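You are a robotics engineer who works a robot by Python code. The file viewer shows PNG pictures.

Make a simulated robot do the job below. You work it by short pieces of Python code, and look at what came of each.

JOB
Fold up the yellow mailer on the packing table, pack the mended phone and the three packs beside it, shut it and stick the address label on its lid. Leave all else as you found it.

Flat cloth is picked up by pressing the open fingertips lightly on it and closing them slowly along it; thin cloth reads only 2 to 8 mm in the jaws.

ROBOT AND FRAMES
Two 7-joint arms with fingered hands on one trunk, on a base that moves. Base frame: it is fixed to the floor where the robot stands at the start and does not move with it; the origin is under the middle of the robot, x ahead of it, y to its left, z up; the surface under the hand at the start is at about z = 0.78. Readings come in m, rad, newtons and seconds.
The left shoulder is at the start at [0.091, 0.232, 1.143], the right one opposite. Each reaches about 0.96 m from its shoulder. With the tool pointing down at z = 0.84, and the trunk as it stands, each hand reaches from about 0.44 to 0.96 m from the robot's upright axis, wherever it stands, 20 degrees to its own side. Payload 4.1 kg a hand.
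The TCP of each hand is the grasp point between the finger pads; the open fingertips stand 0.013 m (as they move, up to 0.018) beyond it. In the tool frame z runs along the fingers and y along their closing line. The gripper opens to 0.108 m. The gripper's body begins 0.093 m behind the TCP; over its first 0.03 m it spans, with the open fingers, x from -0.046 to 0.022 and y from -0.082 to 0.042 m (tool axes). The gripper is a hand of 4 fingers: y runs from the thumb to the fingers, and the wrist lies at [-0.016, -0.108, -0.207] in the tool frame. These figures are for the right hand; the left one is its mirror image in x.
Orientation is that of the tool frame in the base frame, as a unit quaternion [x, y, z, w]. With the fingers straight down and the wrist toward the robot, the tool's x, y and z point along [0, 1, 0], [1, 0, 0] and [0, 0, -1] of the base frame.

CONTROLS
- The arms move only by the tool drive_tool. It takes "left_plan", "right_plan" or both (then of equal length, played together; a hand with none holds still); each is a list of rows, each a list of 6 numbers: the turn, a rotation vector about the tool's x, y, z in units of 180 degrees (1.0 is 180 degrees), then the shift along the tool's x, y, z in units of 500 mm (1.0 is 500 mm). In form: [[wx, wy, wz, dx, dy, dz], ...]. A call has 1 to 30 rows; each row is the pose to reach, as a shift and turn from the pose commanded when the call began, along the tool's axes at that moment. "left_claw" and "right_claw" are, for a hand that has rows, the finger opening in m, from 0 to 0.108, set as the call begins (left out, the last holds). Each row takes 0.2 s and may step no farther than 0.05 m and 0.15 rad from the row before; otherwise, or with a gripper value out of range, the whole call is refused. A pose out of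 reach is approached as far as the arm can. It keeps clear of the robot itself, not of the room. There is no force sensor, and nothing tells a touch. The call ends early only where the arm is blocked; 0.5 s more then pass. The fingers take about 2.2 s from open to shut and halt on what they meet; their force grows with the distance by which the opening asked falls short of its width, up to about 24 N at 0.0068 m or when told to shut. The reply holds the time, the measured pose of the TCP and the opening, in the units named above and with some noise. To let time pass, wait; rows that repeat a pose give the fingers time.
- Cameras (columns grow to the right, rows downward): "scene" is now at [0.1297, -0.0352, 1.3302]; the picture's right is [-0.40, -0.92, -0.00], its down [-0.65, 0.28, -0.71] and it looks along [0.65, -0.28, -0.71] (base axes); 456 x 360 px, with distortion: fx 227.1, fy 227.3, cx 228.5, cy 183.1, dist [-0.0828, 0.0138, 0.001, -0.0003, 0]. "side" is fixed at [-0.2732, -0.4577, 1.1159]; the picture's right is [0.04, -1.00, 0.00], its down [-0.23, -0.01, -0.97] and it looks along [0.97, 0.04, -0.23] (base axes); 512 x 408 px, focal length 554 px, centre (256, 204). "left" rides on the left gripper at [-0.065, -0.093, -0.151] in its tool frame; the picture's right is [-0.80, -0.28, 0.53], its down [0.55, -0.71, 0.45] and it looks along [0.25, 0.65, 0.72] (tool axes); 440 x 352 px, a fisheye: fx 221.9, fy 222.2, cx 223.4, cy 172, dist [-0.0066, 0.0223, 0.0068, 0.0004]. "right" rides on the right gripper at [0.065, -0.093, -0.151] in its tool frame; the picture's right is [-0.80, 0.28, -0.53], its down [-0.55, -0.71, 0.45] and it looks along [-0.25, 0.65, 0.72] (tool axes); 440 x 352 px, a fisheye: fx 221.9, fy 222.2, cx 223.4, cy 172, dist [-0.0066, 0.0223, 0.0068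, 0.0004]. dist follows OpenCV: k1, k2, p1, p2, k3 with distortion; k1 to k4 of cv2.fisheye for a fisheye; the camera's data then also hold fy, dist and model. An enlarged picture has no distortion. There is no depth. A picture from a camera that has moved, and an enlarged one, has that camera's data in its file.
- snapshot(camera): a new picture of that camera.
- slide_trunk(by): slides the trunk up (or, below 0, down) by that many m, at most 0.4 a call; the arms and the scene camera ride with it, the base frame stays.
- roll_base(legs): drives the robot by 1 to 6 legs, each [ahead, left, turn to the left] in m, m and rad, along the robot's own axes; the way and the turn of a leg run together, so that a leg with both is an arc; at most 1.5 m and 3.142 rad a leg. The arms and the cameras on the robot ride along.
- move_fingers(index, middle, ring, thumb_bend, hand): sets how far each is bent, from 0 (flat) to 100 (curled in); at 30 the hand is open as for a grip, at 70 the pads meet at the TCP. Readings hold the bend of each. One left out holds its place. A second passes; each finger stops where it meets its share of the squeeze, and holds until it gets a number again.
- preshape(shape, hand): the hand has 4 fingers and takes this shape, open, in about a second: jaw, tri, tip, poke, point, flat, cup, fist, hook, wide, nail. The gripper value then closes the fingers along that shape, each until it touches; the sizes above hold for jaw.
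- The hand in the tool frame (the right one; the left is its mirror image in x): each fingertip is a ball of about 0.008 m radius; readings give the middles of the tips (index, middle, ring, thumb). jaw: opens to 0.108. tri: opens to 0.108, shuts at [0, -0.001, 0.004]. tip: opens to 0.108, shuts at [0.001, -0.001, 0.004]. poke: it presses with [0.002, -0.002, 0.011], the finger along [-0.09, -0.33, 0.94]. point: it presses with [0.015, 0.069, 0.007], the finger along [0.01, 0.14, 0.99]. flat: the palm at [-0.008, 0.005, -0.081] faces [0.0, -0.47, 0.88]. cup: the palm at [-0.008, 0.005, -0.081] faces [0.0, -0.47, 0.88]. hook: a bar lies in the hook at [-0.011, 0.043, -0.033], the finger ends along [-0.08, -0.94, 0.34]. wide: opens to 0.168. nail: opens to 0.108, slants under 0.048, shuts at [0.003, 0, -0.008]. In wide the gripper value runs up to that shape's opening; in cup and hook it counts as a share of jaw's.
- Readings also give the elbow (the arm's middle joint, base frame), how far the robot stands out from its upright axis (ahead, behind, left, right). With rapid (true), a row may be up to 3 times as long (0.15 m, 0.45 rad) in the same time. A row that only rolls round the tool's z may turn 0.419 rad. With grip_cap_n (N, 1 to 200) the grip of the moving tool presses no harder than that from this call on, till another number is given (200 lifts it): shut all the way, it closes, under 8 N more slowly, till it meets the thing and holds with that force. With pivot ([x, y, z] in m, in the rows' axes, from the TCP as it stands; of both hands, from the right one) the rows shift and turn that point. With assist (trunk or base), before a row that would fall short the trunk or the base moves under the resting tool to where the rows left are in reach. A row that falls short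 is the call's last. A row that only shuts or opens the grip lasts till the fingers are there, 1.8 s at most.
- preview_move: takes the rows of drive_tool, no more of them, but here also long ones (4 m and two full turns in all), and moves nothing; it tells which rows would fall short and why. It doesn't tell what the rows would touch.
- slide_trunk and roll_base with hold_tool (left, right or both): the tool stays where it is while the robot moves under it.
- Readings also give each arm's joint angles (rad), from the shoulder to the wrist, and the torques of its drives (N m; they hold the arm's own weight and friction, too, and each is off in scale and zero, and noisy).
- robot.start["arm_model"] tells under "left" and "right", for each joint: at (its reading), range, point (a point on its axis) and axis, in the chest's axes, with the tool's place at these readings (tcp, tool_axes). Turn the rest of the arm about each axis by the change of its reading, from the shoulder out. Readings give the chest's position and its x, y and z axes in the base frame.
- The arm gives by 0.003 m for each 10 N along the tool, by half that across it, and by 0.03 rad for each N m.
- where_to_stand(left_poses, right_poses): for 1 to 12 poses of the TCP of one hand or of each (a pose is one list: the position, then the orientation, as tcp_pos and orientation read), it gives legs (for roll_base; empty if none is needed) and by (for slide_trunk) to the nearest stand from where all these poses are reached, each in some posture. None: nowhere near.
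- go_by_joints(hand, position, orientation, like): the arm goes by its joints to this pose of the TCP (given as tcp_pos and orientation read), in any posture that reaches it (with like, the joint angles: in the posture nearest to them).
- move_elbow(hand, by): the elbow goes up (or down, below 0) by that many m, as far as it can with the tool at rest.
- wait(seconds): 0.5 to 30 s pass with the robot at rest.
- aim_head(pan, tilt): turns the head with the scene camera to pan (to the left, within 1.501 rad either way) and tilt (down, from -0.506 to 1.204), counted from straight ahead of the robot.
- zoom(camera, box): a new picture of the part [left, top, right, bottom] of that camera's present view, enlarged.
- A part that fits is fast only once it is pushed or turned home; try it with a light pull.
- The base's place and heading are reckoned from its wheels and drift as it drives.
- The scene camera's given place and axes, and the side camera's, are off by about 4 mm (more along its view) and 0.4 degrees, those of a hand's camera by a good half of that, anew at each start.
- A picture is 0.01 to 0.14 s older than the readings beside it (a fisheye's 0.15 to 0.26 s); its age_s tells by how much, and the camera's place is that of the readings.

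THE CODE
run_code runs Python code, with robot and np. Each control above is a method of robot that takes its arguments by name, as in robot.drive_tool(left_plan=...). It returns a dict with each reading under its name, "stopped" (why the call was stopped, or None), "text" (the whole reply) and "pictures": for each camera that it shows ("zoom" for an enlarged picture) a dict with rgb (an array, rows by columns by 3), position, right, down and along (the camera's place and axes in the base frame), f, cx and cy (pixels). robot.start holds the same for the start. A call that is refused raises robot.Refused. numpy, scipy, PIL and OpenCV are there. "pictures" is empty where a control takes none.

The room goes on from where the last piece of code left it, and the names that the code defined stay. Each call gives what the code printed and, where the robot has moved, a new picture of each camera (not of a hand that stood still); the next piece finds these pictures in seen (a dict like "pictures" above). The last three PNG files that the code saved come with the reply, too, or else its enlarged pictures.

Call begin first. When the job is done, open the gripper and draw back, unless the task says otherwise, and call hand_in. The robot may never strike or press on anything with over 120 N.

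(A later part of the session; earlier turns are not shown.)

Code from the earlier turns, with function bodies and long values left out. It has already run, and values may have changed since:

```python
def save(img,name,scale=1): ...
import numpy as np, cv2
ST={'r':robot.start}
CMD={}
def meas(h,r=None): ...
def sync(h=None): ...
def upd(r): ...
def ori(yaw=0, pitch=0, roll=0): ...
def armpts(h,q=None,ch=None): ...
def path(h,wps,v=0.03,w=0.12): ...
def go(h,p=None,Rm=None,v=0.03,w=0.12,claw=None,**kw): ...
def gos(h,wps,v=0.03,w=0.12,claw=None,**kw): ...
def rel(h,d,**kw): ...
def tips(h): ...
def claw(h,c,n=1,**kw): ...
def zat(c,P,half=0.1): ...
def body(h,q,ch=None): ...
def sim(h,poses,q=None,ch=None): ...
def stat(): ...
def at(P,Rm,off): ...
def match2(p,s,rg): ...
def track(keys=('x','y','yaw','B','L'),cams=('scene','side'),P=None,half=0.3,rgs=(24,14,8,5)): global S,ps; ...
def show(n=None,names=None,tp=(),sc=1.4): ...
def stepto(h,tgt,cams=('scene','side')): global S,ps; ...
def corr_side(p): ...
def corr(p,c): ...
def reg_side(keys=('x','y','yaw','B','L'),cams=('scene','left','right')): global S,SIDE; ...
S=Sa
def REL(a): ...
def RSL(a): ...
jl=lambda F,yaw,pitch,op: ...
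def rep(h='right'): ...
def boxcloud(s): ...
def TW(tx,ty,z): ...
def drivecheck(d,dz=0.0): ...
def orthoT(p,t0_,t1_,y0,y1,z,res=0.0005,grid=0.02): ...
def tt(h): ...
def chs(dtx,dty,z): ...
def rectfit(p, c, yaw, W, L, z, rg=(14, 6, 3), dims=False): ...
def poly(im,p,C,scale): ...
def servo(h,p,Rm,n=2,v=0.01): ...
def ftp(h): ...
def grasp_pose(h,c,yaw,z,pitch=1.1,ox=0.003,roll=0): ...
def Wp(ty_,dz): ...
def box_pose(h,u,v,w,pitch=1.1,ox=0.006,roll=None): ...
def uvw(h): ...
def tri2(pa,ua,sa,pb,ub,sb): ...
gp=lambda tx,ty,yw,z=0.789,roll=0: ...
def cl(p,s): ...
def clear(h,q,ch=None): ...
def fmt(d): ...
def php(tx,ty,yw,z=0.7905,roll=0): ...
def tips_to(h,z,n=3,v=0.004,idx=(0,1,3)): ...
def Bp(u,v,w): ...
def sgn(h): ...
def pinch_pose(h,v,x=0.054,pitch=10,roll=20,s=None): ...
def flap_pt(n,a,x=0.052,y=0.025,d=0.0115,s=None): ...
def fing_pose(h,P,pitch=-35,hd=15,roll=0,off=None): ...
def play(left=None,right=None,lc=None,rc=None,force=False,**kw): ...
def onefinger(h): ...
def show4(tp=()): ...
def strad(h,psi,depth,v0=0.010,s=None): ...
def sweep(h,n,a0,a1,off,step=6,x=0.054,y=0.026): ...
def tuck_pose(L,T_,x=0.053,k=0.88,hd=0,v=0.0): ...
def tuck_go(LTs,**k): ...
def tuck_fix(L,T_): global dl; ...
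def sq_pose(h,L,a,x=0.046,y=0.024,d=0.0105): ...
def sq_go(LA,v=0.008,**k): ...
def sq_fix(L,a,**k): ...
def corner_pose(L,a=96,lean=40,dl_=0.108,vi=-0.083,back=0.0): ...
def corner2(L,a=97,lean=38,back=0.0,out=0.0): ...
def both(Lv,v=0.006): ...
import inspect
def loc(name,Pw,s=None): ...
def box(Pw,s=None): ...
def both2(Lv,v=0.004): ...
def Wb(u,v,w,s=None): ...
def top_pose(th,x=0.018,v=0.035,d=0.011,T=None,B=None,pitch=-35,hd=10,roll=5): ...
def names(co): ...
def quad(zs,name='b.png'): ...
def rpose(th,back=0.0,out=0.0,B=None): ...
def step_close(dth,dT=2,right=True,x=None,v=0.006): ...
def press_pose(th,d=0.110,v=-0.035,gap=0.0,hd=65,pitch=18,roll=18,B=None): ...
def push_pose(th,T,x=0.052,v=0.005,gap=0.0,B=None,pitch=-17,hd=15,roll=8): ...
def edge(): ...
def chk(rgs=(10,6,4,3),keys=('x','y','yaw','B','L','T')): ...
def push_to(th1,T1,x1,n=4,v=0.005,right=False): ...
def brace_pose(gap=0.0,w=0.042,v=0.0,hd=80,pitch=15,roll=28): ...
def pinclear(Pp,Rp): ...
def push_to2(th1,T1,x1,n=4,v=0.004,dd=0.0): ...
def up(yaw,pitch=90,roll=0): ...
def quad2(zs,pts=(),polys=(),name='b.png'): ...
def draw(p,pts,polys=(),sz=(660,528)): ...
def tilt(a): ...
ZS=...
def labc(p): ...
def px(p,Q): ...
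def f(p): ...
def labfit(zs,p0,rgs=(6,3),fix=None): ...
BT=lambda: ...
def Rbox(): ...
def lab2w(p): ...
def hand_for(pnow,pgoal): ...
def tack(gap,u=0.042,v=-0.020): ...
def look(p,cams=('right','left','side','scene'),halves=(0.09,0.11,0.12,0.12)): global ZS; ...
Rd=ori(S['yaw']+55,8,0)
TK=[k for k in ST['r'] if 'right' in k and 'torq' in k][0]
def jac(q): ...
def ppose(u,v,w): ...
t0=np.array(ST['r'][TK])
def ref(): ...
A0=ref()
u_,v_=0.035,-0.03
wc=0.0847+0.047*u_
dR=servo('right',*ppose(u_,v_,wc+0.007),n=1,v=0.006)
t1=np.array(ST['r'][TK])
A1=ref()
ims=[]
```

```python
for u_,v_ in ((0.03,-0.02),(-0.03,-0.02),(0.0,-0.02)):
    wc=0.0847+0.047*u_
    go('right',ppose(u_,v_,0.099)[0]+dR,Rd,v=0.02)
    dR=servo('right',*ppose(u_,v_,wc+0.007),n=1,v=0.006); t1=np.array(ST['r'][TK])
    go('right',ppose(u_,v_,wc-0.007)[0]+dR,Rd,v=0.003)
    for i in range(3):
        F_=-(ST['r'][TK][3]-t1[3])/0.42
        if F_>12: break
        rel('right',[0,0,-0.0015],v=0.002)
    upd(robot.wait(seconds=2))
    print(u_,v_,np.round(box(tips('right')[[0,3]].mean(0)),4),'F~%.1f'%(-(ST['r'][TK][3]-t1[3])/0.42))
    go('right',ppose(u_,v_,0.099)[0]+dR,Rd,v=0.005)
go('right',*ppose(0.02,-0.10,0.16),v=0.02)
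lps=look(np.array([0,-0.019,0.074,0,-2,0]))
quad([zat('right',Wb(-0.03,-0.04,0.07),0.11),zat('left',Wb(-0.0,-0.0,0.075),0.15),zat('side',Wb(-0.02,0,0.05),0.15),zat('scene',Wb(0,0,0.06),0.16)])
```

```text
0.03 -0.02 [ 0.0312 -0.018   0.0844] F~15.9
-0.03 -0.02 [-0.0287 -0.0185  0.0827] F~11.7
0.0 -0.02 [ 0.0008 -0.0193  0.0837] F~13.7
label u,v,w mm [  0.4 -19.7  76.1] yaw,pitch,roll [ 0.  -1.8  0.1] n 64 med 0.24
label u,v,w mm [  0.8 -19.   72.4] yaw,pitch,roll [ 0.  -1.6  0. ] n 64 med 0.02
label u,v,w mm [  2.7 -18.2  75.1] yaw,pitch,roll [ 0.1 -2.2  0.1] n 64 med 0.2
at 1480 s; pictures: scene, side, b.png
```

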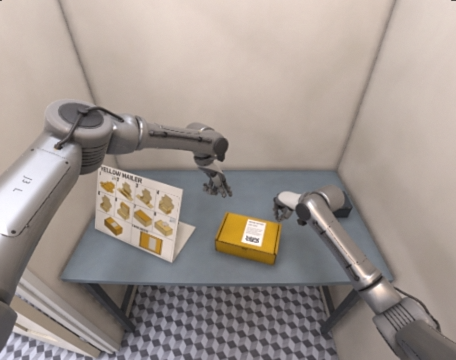

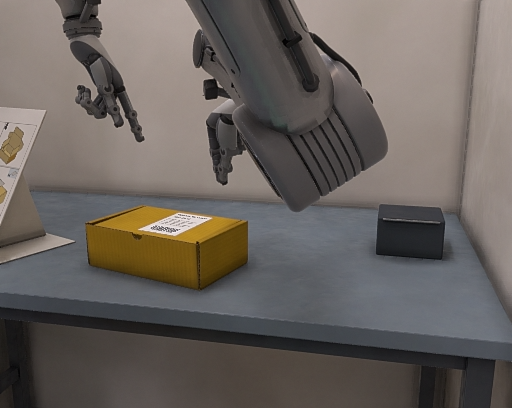

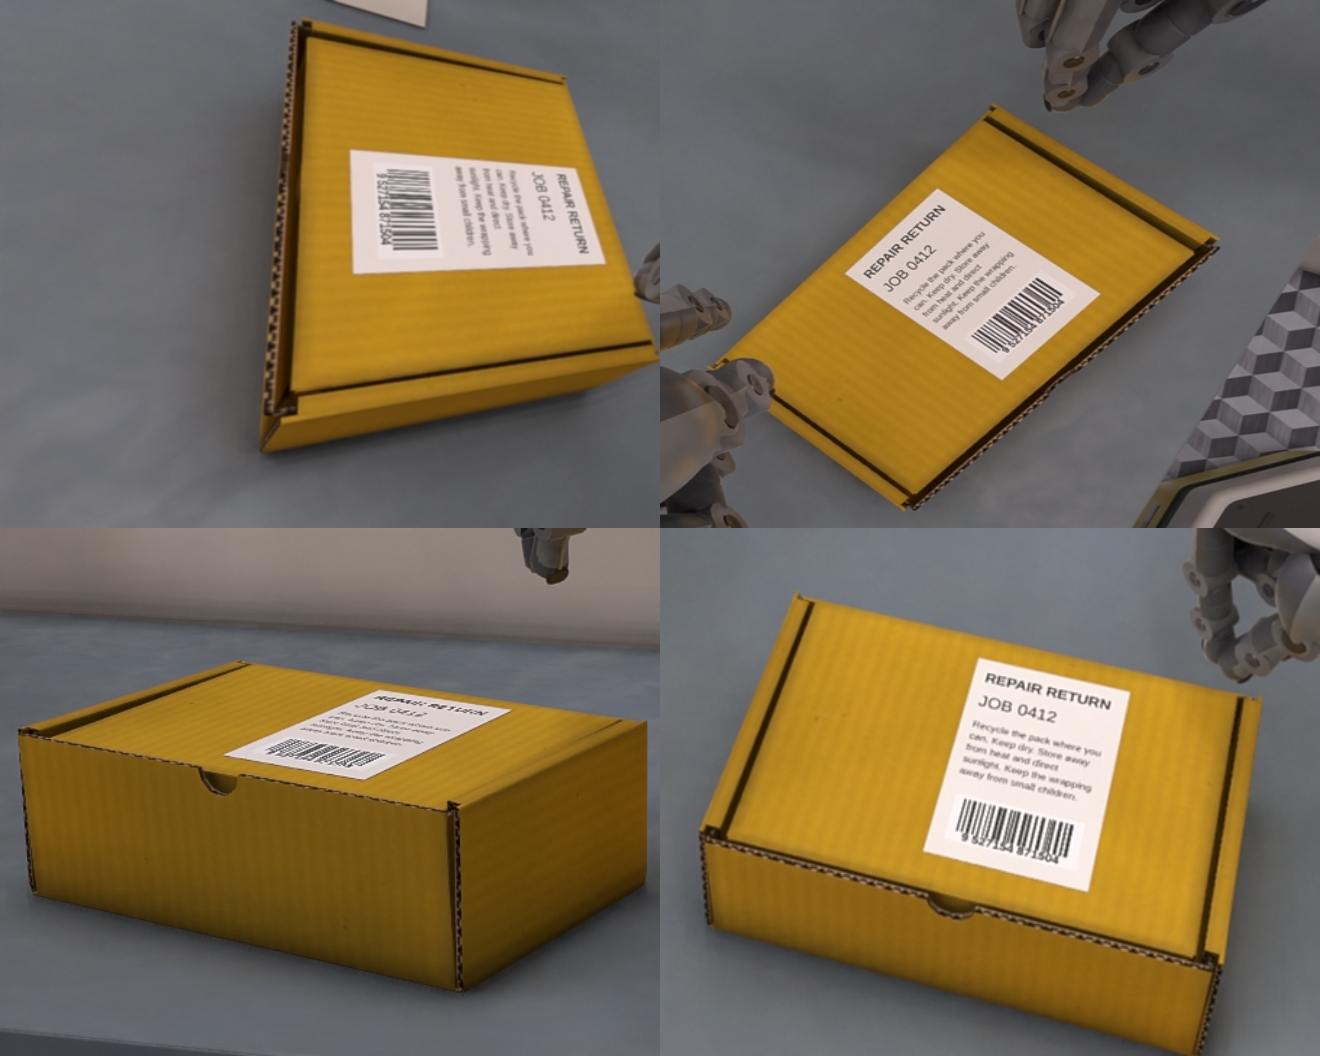

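```python
wr=[(CMD['right'][0]+[0,0,0.08],Rd),(TW(0.09,0.38,1.08),ori(S['yaw']+40,10,0))]
wl=[(CMD['left'][0]+[0,0,0.06],CMD['left'][1]),(TW(0.08,0.66,1.14),CMD['left'][1])]
a=sim('right',path('right',wr)[::2]); b=sim('left',path('left',wl)[::2]); print(fmt(a)); print(fmt(b))
Pq,rq=body('right',a['Q'][-1]); Pq2,rq2=body('left',b['Q'][-1]); print('arm-arm',(np.linalg.norm(Pq[:,None]-Pq2[None],axis=2)-rq[:,None]-rq2[None]).min())
gos('right',wr,v=0.03); gos('left',wl,v=0.03)
for h in ('right','left'):
    upd(robot.preshape(shape='jaw',hand=h)); sync(h); claw(h,0.108,3)
upd(robot.wait(seconds=15)); stat()
now=robot.snapshot(camera='side')['pictures']['side']['rgb']; st=robot.start['pictures']['side']['rgb']
save(np.hstack([cv2.resize(st,(768,612)),cv2.resize(now,(768,612))]),'a.png')
quad([zat('scene',Wb(0,0,0.06),0.17),zat('side',Wb(-0.02,0,0.05),0.15)])
print(labfit([zat('scene',Wb(0,-0.02,0.075),0.12)],[0.002,-0.018,0.075,0,-2,0]))
```

```text
err 0.000 lim 0.333 wall 0.136 board 0.309 table 0.255 q6min 1.15 q [ 0.31  0.57 -0.2   2.18  0.59 -1.43  0.23]
err 0.000 lim 0.725 wall 0.276 board 0.117 table 0.308 q6min 1.01 q [ 1.81  0.6  -1.84  1.53  2.05 -1.01  0.53]
arm-arm 0.21881831428676748
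left [ 0.5764 -0.1432  1.1406] err [ 0.  -0.1  0. ] rot [0. 0. 0.] jaw 0.1053 q [ 1.85  0.64 -1.83  1.65  2.03 -0.99  0.62] elb [0.48 0.15 1.51] clr [0.27 0.2  0.39]
right [ 0.5404 -0.4178  1.0795] err [0. 0. 0.] rot [0. 0. 0.] jaw 0.1032 q [ 0.31  0.54 -0.18  2.19  0.58 -1.46  0.22] elb [ 0.13 -0.52  1.07] clr [0.15 0.38 0.33]
label u,v,w mm [  1.9 -18.5  76.4] yaw,pitch,roll [-0. -2. -0.] n 64 med 0.12
[ 0.0019 -0.0185  0.0764 -0.0103 -2.0325 -0.0247]
at 1502 s; pictures: scene, right, left, side, a.png, b.png
```

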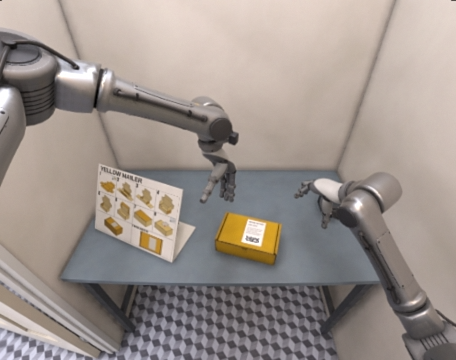

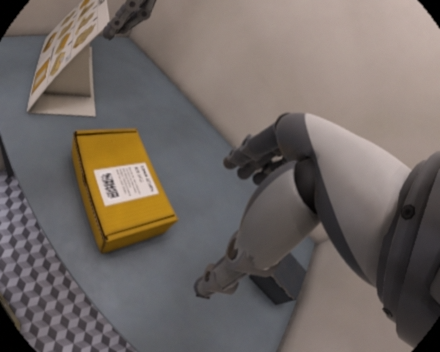

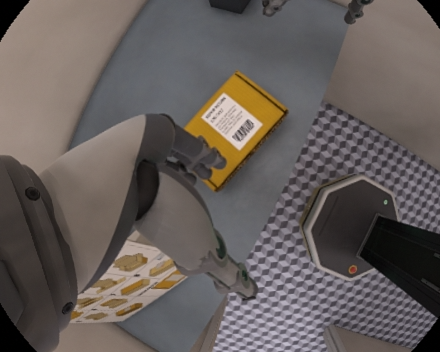

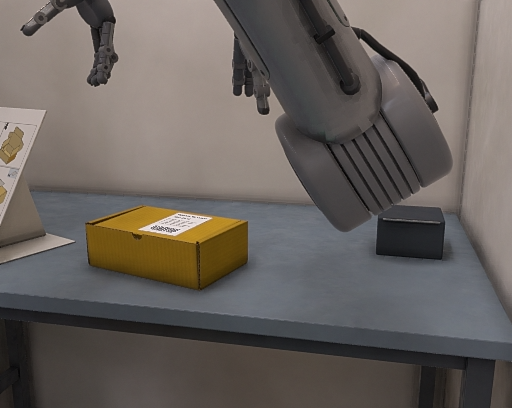

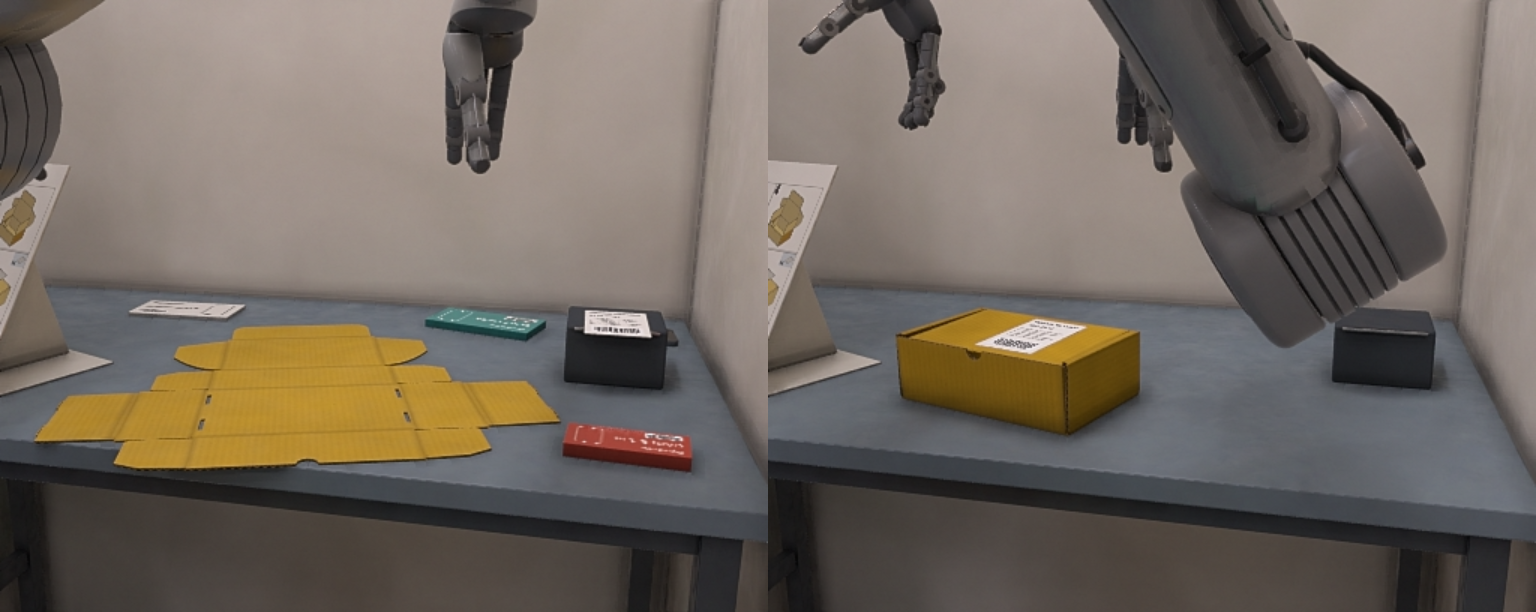

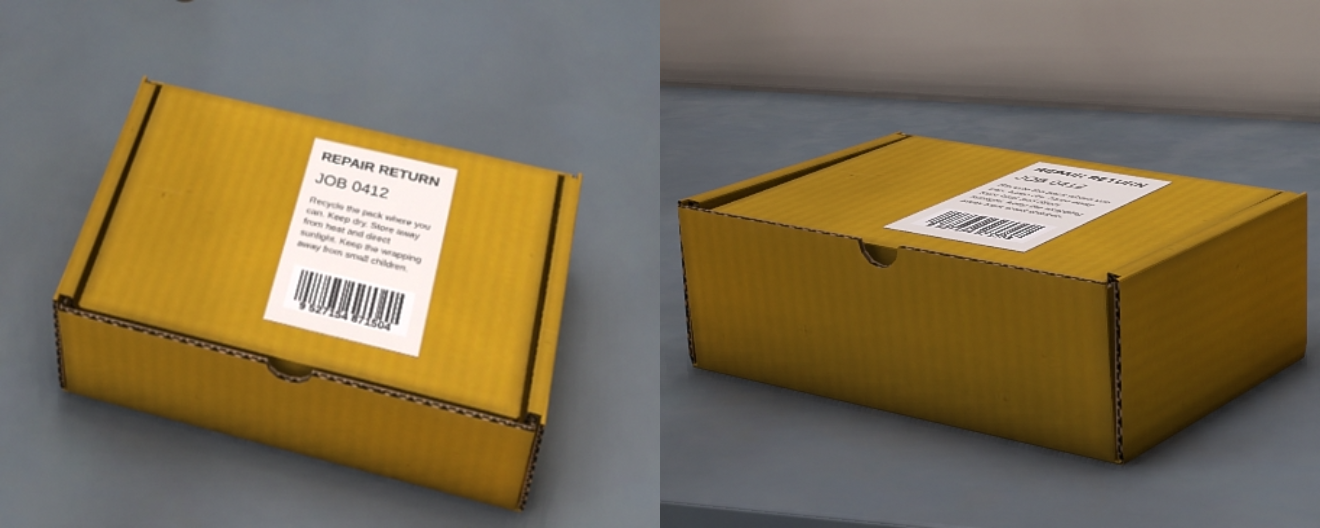

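Request:
hand_in()

```text
Handed in.
```

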